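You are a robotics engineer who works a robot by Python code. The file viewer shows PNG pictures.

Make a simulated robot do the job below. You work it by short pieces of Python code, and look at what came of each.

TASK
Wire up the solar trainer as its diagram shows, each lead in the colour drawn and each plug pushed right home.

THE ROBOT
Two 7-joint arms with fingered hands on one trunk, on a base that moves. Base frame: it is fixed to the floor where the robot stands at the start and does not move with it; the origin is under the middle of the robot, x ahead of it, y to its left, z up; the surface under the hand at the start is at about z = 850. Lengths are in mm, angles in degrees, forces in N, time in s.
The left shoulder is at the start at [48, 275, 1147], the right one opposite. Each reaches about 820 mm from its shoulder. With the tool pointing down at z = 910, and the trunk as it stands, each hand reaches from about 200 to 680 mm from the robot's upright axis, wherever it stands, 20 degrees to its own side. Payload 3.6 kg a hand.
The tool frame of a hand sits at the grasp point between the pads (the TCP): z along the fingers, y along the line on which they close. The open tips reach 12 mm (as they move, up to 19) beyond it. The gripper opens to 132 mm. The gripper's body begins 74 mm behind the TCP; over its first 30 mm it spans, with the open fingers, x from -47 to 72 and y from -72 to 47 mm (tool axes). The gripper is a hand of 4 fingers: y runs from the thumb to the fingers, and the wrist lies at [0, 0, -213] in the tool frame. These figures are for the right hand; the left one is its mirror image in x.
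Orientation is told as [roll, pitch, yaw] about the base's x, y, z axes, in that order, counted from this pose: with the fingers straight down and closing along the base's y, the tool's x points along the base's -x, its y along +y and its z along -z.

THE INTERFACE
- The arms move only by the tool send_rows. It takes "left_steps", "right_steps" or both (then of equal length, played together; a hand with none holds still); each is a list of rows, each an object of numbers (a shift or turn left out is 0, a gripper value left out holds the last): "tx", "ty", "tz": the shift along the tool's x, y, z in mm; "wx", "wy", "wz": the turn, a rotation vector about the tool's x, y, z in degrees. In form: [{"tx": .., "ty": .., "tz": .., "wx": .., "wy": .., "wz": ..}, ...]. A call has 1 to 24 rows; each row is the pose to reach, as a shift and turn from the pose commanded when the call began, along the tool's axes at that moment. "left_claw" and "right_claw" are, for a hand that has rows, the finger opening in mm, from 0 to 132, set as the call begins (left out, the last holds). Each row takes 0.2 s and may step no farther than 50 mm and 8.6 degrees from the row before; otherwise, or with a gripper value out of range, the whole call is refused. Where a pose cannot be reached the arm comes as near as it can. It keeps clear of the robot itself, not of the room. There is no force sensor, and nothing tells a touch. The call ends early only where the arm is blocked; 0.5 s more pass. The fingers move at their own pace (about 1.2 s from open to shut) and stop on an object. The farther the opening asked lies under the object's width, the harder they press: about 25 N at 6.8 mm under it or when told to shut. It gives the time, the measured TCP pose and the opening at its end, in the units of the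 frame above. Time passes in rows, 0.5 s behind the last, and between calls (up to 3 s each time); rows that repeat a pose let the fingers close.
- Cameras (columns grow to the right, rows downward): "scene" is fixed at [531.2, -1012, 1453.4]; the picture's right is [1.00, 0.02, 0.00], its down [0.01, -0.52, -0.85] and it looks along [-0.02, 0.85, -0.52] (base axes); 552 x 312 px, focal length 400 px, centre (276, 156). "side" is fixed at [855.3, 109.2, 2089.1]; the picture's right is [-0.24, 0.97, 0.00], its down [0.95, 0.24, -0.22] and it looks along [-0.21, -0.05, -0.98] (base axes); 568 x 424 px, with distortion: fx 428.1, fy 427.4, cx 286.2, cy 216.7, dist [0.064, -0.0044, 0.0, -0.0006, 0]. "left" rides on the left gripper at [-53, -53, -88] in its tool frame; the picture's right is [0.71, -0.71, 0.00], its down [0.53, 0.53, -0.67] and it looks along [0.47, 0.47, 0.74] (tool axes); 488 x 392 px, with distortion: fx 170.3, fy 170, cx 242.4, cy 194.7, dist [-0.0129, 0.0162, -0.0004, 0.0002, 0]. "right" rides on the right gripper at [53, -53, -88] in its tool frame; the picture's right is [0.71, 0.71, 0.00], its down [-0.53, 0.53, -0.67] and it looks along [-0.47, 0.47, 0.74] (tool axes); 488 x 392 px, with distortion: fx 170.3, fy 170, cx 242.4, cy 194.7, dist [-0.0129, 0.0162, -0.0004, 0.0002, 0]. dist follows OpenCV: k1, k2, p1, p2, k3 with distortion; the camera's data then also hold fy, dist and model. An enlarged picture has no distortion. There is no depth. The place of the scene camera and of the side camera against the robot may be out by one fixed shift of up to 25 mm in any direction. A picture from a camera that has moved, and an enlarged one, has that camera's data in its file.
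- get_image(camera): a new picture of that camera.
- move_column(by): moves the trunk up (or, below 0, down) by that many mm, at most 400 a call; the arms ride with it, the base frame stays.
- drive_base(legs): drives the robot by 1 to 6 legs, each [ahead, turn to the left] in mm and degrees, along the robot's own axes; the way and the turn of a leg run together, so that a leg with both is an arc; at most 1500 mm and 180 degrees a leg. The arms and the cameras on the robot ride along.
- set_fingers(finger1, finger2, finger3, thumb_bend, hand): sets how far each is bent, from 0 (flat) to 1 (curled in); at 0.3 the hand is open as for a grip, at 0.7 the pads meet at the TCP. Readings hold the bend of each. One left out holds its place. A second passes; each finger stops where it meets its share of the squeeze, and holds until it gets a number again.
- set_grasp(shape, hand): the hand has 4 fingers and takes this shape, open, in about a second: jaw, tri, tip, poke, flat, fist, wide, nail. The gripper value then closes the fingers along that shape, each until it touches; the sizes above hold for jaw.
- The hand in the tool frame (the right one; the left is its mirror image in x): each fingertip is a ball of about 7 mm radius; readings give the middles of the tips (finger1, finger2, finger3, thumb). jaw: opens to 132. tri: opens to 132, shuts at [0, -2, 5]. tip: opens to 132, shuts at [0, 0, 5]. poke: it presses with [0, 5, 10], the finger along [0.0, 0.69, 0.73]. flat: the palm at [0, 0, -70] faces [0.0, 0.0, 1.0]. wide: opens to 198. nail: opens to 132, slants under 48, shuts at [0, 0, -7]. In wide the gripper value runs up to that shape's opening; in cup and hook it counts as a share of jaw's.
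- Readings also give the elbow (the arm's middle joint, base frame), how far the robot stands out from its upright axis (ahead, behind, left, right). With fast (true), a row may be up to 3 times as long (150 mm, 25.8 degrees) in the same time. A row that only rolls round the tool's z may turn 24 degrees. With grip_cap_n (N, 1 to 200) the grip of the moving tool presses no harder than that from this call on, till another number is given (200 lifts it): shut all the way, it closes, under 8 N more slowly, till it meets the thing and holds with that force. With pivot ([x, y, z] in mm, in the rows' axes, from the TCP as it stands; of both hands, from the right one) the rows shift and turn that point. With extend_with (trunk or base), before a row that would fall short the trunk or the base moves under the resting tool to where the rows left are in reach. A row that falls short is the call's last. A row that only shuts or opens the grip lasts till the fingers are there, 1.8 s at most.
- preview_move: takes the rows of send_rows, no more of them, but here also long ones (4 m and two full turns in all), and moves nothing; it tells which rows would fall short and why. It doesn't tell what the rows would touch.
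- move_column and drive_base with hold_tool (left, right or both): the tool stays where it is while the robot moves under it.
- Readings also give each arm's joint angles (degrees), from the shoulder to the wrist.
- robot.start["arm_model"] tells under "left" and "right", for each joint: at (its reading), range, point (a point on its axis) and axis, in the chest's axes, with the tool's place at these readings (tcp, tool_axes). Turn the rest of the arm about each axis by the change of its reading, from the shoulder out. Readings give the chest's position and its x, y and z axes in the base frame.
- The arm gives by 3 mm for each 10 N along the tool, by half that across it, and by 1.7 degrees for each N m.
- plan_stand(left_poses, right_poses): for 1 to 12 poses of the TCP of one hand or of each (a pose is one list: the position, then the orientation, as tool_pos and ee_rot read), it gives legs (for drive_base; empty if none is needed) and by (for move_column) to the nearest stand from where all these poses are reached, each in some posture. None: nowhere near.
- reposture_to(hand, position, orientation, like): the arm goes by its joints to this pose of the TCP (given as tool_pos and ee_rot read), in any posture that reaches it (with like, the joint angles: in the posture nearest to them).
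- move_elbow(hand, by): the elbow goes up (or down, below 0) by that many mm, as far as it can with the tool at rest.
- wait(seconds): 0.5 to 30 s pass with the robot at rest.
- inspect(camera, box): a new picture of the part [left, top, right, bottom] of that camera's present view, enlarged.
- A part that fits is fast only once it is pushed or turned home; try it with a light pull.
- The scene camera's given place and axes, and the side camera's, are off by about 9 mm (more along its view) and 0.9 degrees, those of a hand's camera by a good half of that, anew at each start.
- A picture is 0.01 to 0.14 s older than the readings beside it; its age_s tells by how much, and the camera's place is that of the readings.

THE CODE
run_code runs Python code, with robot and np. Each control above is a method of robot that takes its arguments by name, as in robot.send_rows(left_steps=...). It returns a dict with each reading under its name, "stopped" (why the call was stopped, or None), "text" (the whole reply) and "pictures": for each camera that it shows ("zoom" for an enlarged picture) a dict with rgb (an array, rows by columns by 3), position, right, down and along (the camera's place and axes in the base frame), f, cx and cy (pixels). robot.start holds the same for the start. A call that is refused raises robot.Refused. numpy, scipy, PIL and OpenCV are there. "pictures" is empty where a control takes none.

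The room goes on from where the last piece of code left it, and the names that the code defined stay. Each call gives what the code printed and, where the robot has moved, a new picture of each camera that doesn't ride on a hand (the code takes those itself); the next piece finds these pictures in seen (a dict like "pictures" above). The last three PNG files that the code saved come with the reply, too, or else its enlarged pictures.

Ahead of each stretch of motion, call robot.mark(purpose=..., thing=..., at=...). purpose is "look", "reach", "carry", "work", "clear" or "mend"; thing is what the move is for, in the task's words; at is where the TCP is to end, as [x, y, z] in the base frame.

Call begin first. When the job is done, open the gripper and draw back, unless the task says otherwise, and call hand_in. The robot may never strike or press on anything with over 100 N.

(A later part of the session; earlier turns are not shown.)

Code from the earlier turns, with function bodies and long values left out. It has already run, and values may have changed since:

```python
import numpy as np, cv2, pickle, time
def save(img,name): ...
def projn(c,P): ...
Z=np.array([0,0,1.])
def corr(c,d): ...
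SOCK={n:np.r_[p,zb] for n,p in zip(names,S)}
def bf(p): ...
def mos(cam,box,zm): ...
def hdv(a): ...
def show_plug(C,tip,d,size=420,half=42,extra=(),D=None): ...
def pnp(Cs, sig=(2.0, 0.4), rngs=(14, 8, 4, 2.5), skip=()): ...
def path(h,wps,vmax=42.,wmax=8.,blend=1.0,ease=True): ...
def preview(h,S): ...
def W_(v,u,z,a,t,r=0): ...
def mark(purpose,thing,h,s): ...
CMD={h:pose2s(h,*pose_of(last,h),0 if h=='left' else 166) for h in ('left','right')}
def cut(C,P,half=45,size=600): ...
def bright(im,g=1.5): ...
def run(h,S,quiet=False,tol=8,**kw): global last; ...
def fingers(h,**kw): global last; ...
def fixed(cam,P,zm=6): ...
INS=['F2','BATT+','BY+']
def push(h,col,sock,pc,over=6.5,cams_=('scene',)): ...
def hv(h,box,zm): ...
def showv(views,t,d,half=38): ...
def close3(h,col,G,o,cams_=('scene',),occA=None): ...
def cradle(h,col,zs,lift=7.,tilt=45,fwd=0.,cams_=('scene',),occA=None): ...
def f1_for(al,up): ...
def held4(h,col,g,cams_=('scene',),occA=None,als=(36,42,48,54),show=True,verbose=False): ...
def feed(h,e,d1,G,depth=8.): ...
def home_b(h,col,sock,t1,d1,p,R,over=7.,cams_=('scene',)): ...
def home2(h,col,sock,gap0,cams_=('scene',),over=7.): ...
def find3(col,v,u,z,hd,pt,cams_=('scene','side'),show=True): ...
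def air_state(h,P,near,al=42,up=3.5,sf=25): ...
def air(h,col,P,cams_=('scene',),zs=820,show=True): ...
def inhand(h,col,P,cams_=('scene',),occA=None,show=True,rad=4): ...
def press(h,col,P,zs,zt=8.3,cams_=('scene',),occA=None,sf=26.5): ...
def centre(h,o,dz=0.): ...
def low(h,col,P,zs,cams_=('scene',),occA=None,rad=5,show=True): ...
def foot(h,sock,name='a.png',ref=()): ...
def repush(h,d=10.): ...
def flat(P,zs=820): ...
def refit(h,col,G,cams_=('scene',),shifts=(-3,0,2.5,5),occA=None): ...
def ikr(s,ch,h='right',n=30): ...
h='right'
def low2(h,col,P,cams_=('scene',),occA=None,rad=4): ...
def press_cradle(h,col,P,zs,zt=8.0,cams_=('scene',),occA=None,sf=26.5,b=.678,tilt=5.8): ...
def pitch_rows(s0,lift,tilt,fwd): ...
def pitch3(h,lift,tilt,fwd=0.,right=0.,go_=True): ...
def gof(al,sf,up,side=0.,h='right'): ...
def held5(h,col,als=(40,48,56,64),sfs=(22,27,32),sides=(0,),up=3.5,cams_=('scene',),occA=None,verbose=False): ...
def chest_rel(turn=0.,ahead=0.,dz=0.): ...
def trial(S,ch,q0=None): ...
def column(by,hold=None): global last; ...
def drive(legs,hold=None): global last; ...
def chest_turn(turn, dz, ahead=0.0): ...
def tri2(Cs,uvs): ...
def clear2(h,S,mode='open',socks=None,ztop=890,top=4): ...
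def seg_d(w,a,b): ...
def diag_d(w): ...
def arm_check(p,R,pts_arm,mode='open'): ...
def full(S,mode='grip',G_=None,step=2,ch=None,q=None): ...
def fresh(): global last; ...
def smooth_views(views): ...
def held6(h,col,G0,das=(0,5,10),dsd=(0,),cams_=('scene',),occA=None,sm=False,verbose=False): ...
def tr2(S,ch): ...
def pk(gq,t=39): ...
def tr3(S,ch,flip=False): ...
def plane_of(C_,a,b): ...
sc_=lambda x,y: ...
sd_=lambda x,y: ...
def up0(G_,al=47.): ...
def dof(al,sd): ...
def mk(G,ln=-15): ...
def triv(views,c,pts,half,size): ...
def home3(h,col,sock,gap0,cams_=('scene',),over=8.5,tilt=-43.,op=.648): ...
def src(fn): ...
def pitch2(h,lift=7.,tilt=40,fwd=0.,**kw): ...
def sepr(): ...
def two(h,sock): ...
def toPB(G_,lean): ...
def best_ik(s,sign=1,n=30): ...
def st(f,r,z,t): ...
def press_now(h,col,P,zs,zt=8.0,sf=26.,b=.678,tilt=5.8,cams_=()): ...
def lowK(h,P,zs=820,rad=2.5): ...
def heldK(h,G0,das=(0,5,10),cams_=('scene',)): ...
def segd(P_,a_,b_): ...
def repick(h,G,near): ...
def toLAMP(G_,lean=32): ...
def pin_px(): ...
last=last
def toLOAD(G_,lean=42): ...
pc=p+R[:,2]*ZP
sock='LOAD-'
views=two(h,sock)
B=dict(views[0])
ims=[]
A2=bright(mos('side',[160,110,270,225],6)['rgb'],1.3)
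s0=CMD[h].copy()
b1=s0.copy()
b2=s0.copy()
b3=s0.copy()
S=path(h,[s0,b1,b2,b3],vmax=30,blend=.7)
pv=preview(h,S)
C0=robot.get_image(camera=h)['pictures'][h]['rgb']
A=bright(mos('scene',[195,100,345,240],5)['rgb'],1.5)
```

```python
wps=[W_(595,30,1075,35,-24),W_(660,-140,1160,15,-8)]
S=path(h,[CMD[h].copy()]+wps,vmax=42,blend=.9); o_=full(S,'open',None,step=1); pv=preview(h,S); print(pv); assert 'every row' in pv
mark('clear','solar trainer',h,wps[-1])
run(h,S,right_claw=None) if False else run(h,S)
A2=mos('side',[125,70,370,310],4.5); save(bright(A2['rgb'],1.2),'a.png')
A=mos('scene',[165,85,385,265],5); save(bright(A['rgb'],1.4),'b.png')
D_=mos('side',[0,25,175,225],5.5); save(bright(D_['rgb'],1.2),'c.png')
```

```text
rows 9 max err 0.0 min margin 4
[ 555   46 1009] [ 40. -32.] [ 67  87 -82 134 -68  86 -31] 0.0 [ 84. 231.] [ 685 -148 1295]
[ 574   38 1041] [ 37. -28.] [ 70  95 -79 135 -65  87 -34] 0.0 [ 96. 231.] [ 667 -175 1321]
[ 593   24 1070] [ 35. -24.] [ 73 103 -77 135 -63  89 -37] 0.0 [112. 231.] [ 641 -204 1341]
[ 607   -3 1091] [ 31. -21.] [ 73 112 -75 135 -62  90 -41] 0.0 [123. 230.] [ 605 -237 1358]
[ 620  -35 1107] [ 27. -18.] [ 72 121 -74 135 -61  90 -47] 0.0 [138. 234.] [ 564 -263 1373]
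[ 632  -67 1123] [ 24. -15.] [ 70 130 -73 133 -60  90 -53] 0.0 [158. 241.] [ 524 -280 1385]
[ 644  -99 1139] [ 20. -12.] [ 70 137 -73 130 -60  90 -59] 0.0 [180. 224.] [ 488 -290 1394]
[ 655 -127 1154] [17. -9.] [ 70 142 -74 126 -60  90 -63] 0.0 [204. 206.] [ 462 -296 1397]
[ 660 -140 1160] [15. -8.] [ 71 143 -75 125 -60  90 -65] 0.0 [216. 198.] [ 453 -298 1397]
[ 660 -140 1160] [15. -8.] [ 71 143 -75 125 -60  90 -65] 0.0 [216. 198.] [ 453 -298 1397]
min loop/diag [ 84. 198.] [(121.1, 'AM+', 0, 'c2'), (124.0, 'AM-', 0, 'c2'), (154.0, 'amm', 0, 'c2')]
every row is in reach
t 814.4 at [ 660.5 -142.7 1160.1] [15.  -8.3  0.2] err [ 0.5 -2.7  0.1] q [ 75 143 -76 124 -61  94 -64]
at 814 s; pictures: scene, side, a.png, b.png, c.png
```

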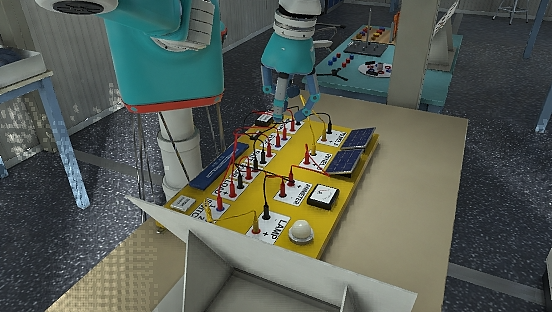

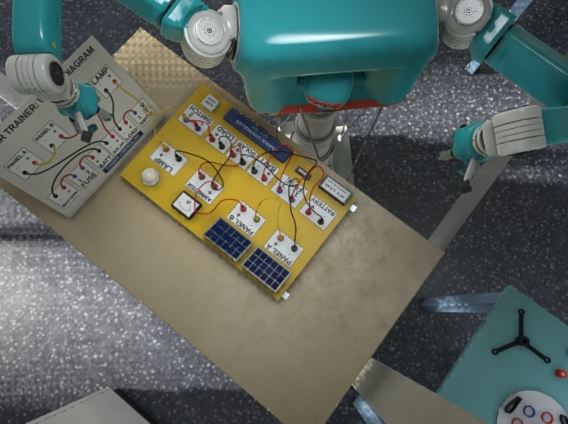

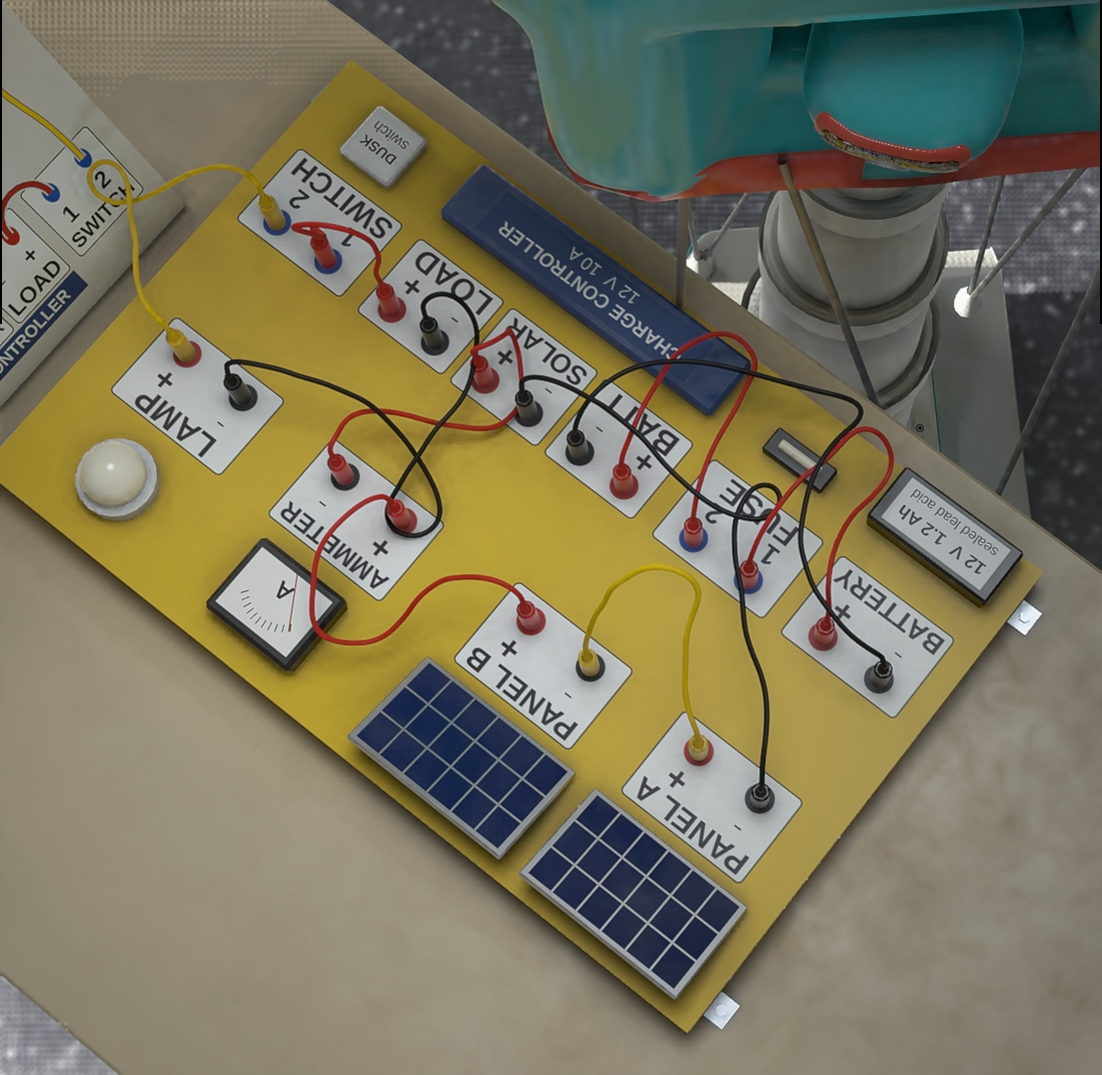

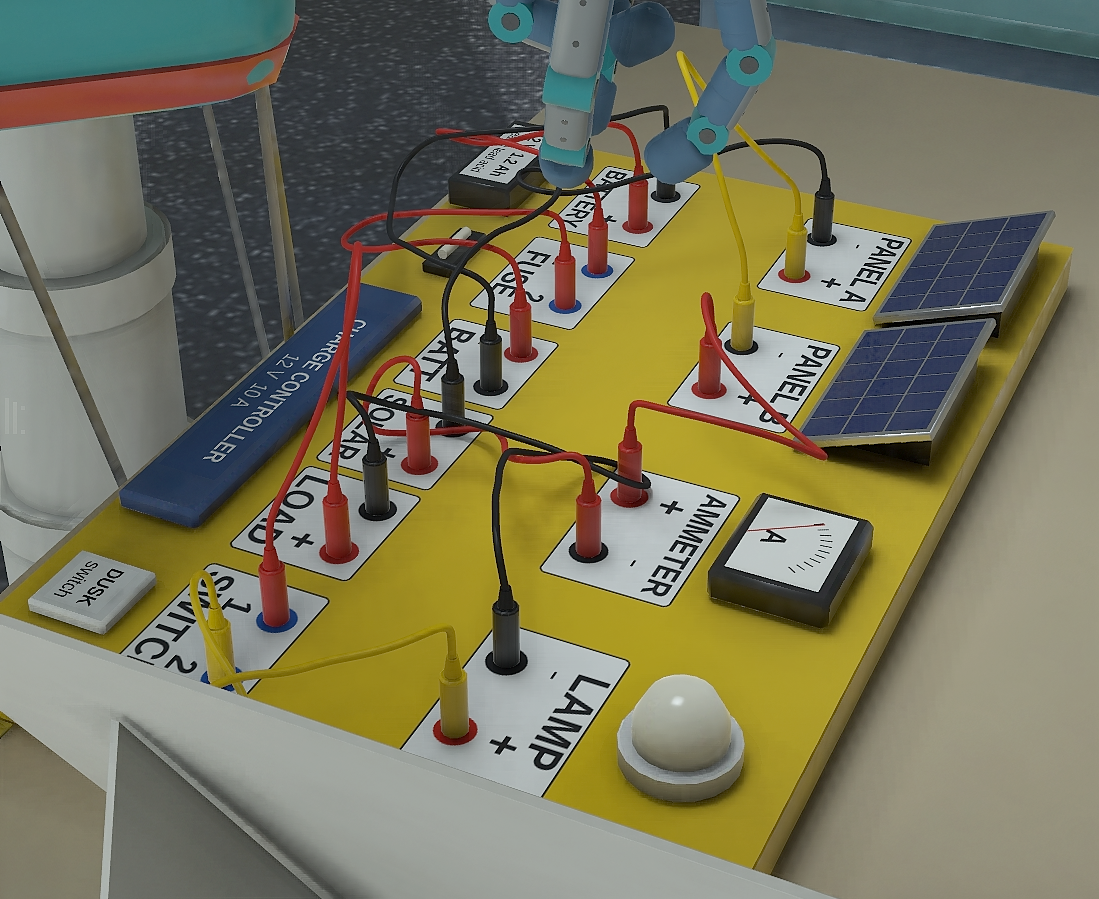

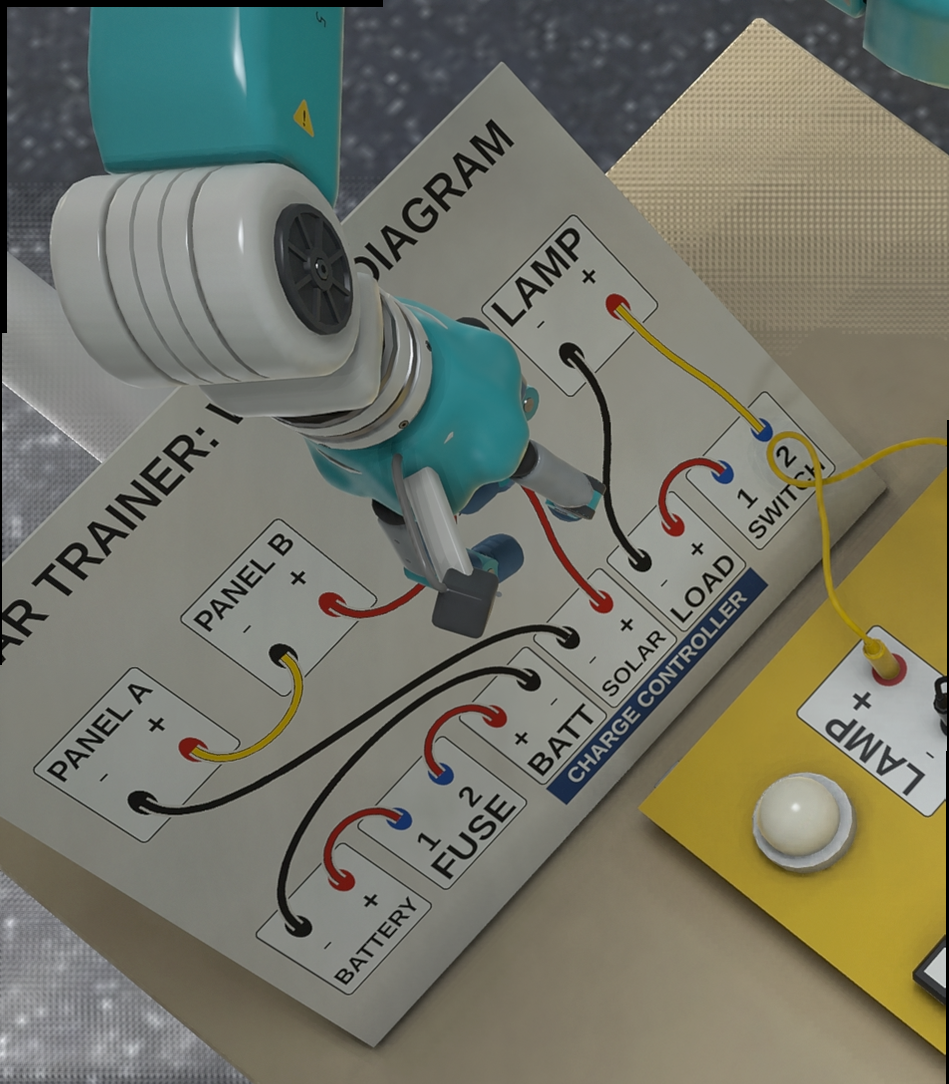

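```python
print(len(INS),INS)
ims=[]
for s_ in INS:
    A=fixed('scene',SOCK[s_]+Z*20)
    try:
        xa,ia,_,_=pnp([A],sig=(.5,.01),rngs=(3,2.5)); A=corr(A,xa)
    except Exception as ex: print(s_,ex)
    im=np.ascontiguousarray(bright(cut(A,SOCK[s_]+Z*5,14,280),2.0)); cv2.putText(im,s_,(4,22),cv2.FONT_HERSHEY_SIMPLEX,.7,(0,255,255),2); ims.append(im)
save(np.vstack([np.hstack(ims[i:i+5]) for i in range(0,20,5)]),'a.png')
C0=robot.get_image(camera=h)['pictures'][h]['rgb']
S0=robot.start['pictures']['side']['rgb'][25:225,0:175]
save(np.hstack([cv2.resize(C0,(976,784),interpolation=cv2.INTER_CUBIC),cv2.resize(S0,(686,784),interpolation=cv2.INTER_CUBIC)]),'b.png')
```

```text
20 ['F2', 'BATT+', 'BY+', 'F1', 'BY-', 'BATT-', 'PA+', 'PB-', 'PA-', 'SOL-', 'SW1', 'LOAD+', 'SW2', 'LAMP+', 'AM-', 'SOL+', 'AM+', 'PB+', 'LAMP-', 'LOAD-']
at 814 s; pictures: a.png, b.png
```

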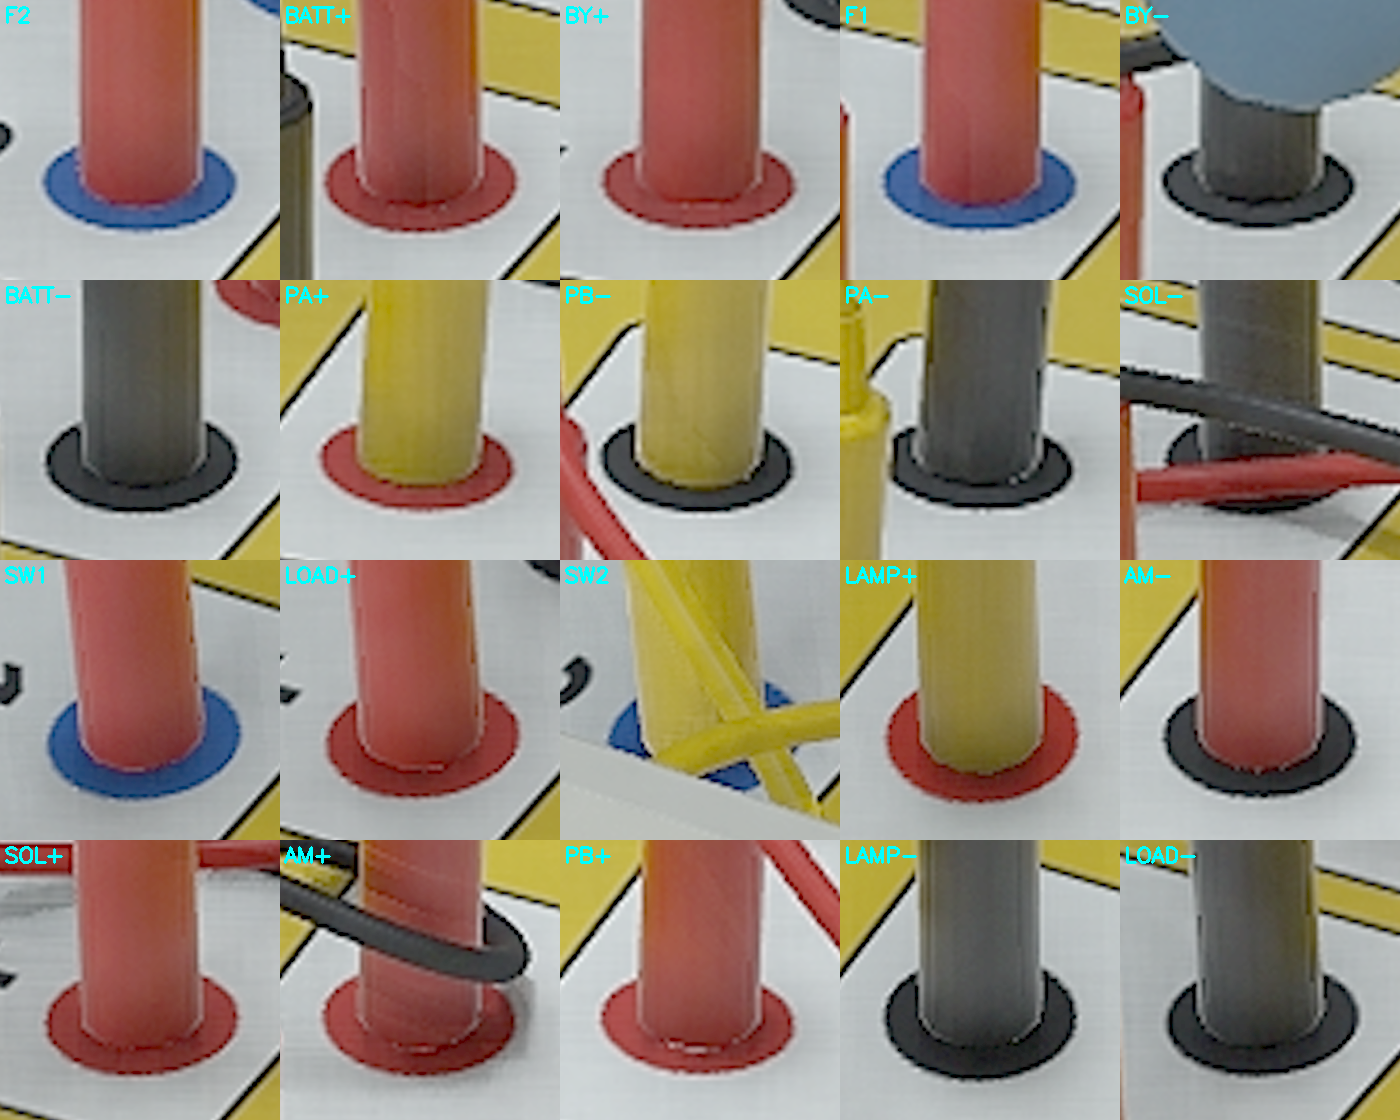

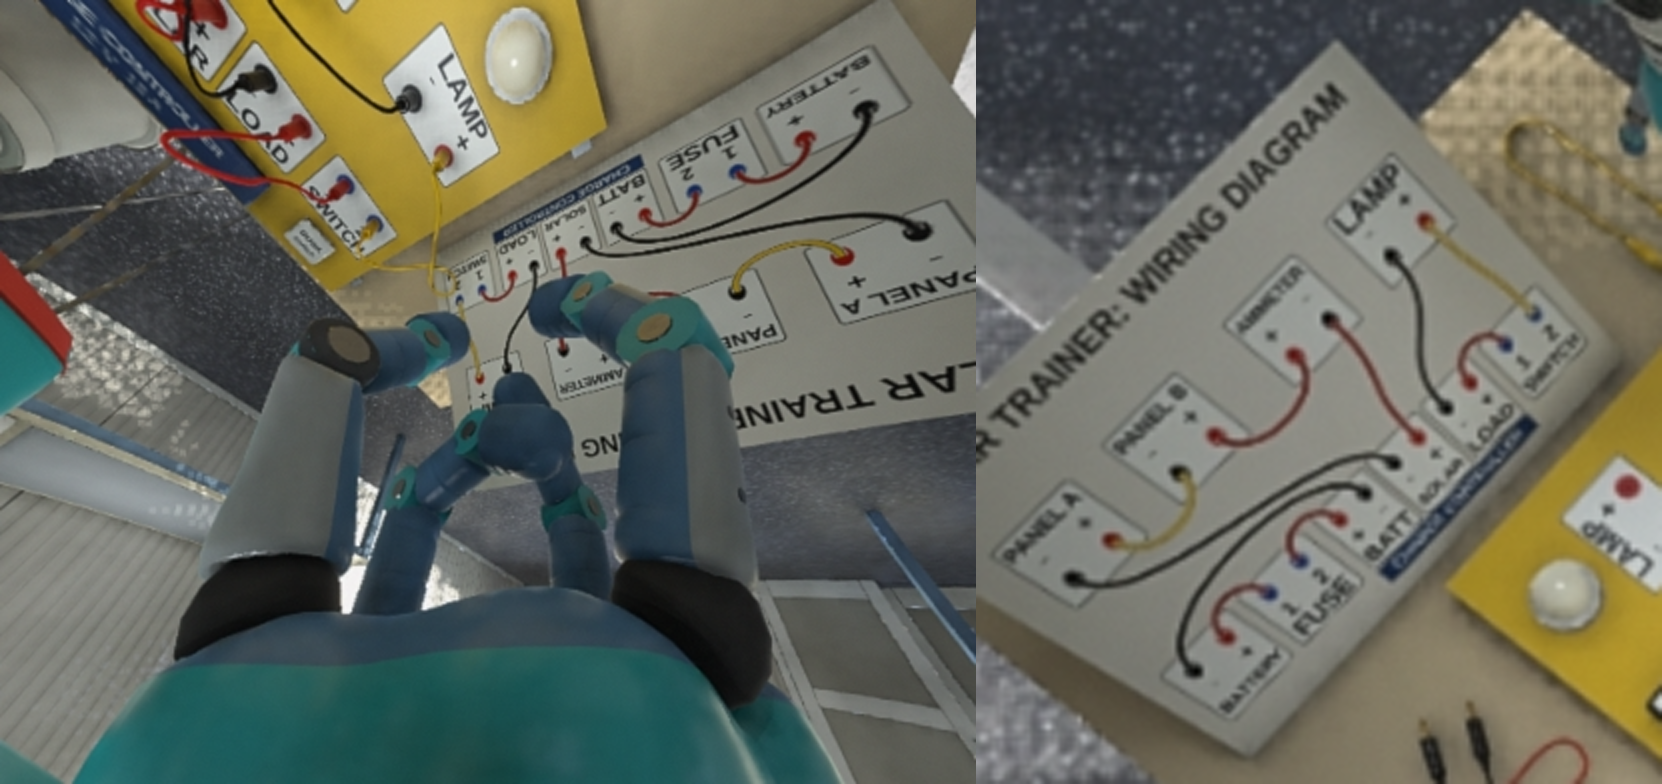

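```python
ims=[]
for s_ in ('SOL-','SW2','LAMP-','LOAD-'):
    A=fixed('scene',SOCK[s_]+Z*20); xa,ia,_,_=pnp([A],sig=(.5,.01),rngs=(3,2.5)); A=corr(A,xa); A['rgb']=bright(A['rgb'],1.8)
    ims.append(show_plug(A,SOCK[s_]-Z*16,-Z,size=620,half=34,extra=[SOCK[s_]])[:470,130:490])
save(np.hstack(ims),'a.png')
C0=dict(robot.get_image(camera=h)['pictures'][h]); c=projn(C0,SOCK['SW2']+Z*15)
B=hv(h,[c[0]-40,c[1]-33,c[0]+40,c[1]+33],6); save(cv2.resize(bright(B['rgb'],1.2),None,fx=1.7,fy=1.7,interpolation=cv2.INTER_CUBIC),'b.png')
print(last['left_fingertips'],last['right_fingertips'],bf(np.array(last['left_tool_pos'])),bf(np.array(last['right_tool_pos'])))
```

```text
[[-37.9, -0.2, 4.7], [-0.3, 16.8, 5.4], [-17.0, -0.2, -39.1], [-0.5, -16.1, 5.1]] [[28.9, -0.4, 4.7], [-0.2, 15.4, 6.0], [17.3, 0.1, -38.8], [0.2, -14.9, 4.8]] [ 263.58  535.26 1216.4 ] [ 661.26 -142.47 1165.5 ]
at 814 s; pictures: a.png, b.png
```

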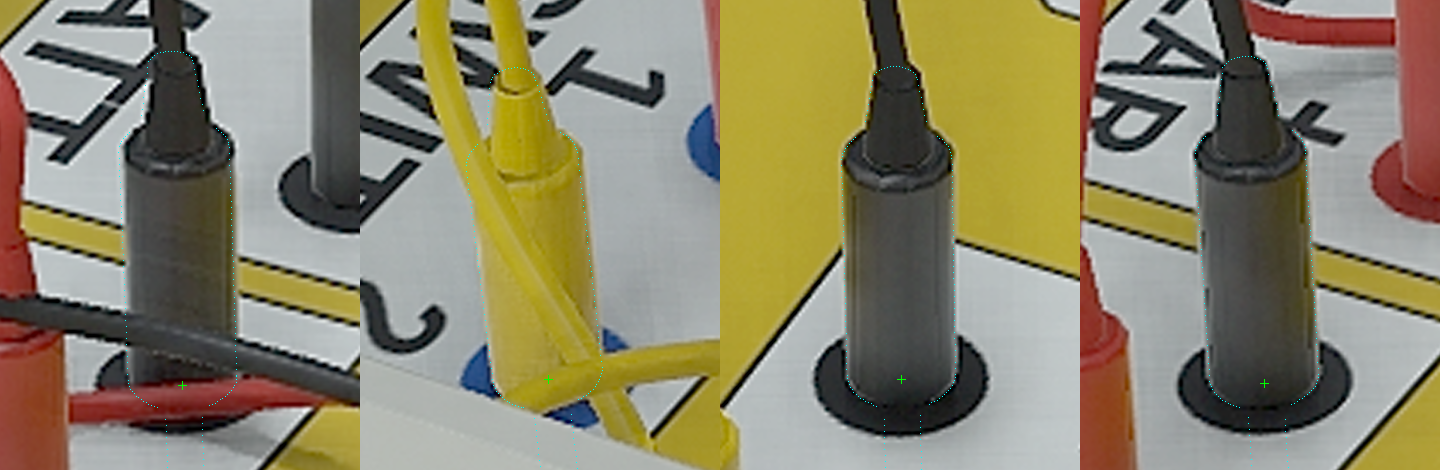

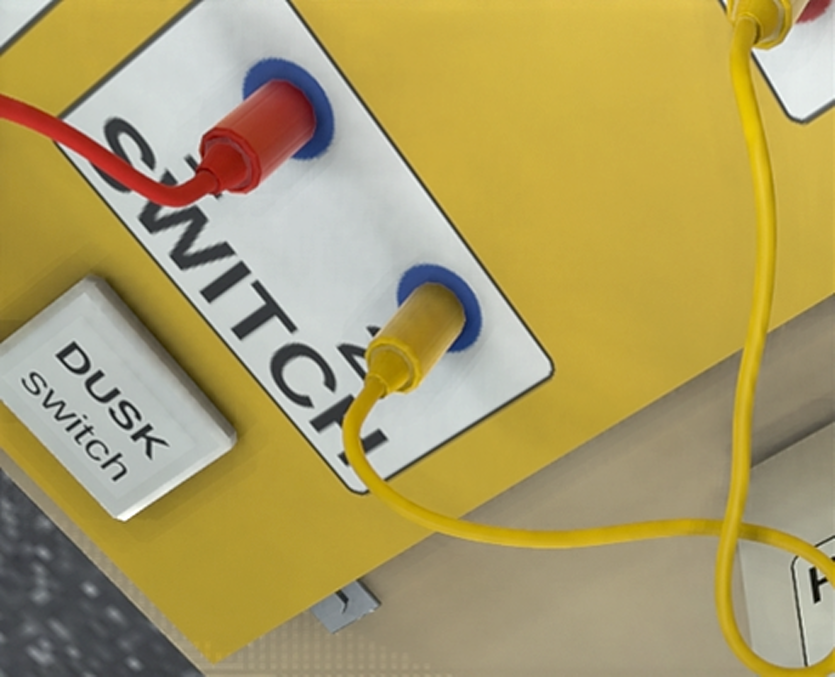

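```python
mark('clear','solar trainer',h,CMD[h])
last=robot.send_rows(left_steps=[{'tz':0.}],right_steps=[{'tz':0.}],left_claw=80,right_claw=80)
print(last['stopped'],last['left_opening'],last['right_opening'],last['clock'])
A=mos('scene',[165,85,385,265],4); save(bright(A['rgb'],1.4),'b.png')
```

```text
None 79.5 79.6 815.7
at 816 s; pictures: scene, side, b.png
```

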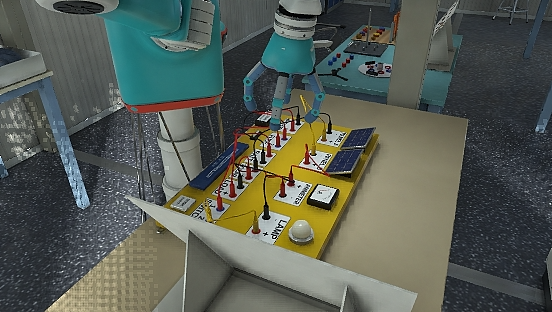

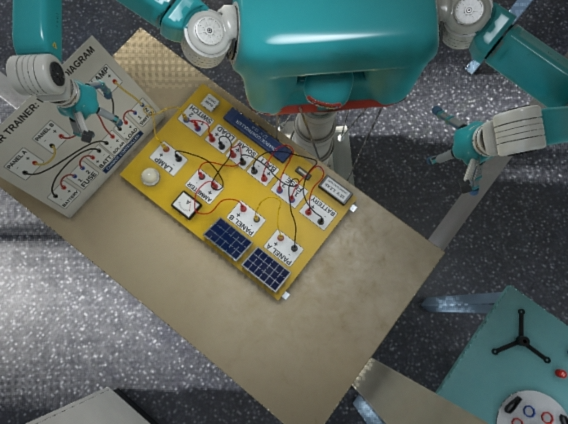

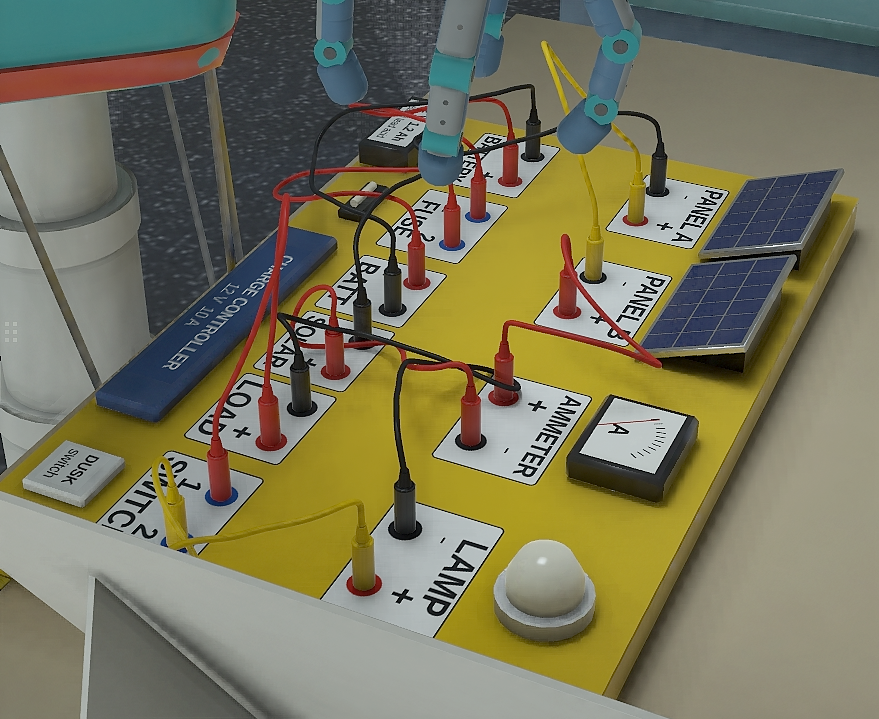

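Request:
hand_in()

```text
Handed in.
```

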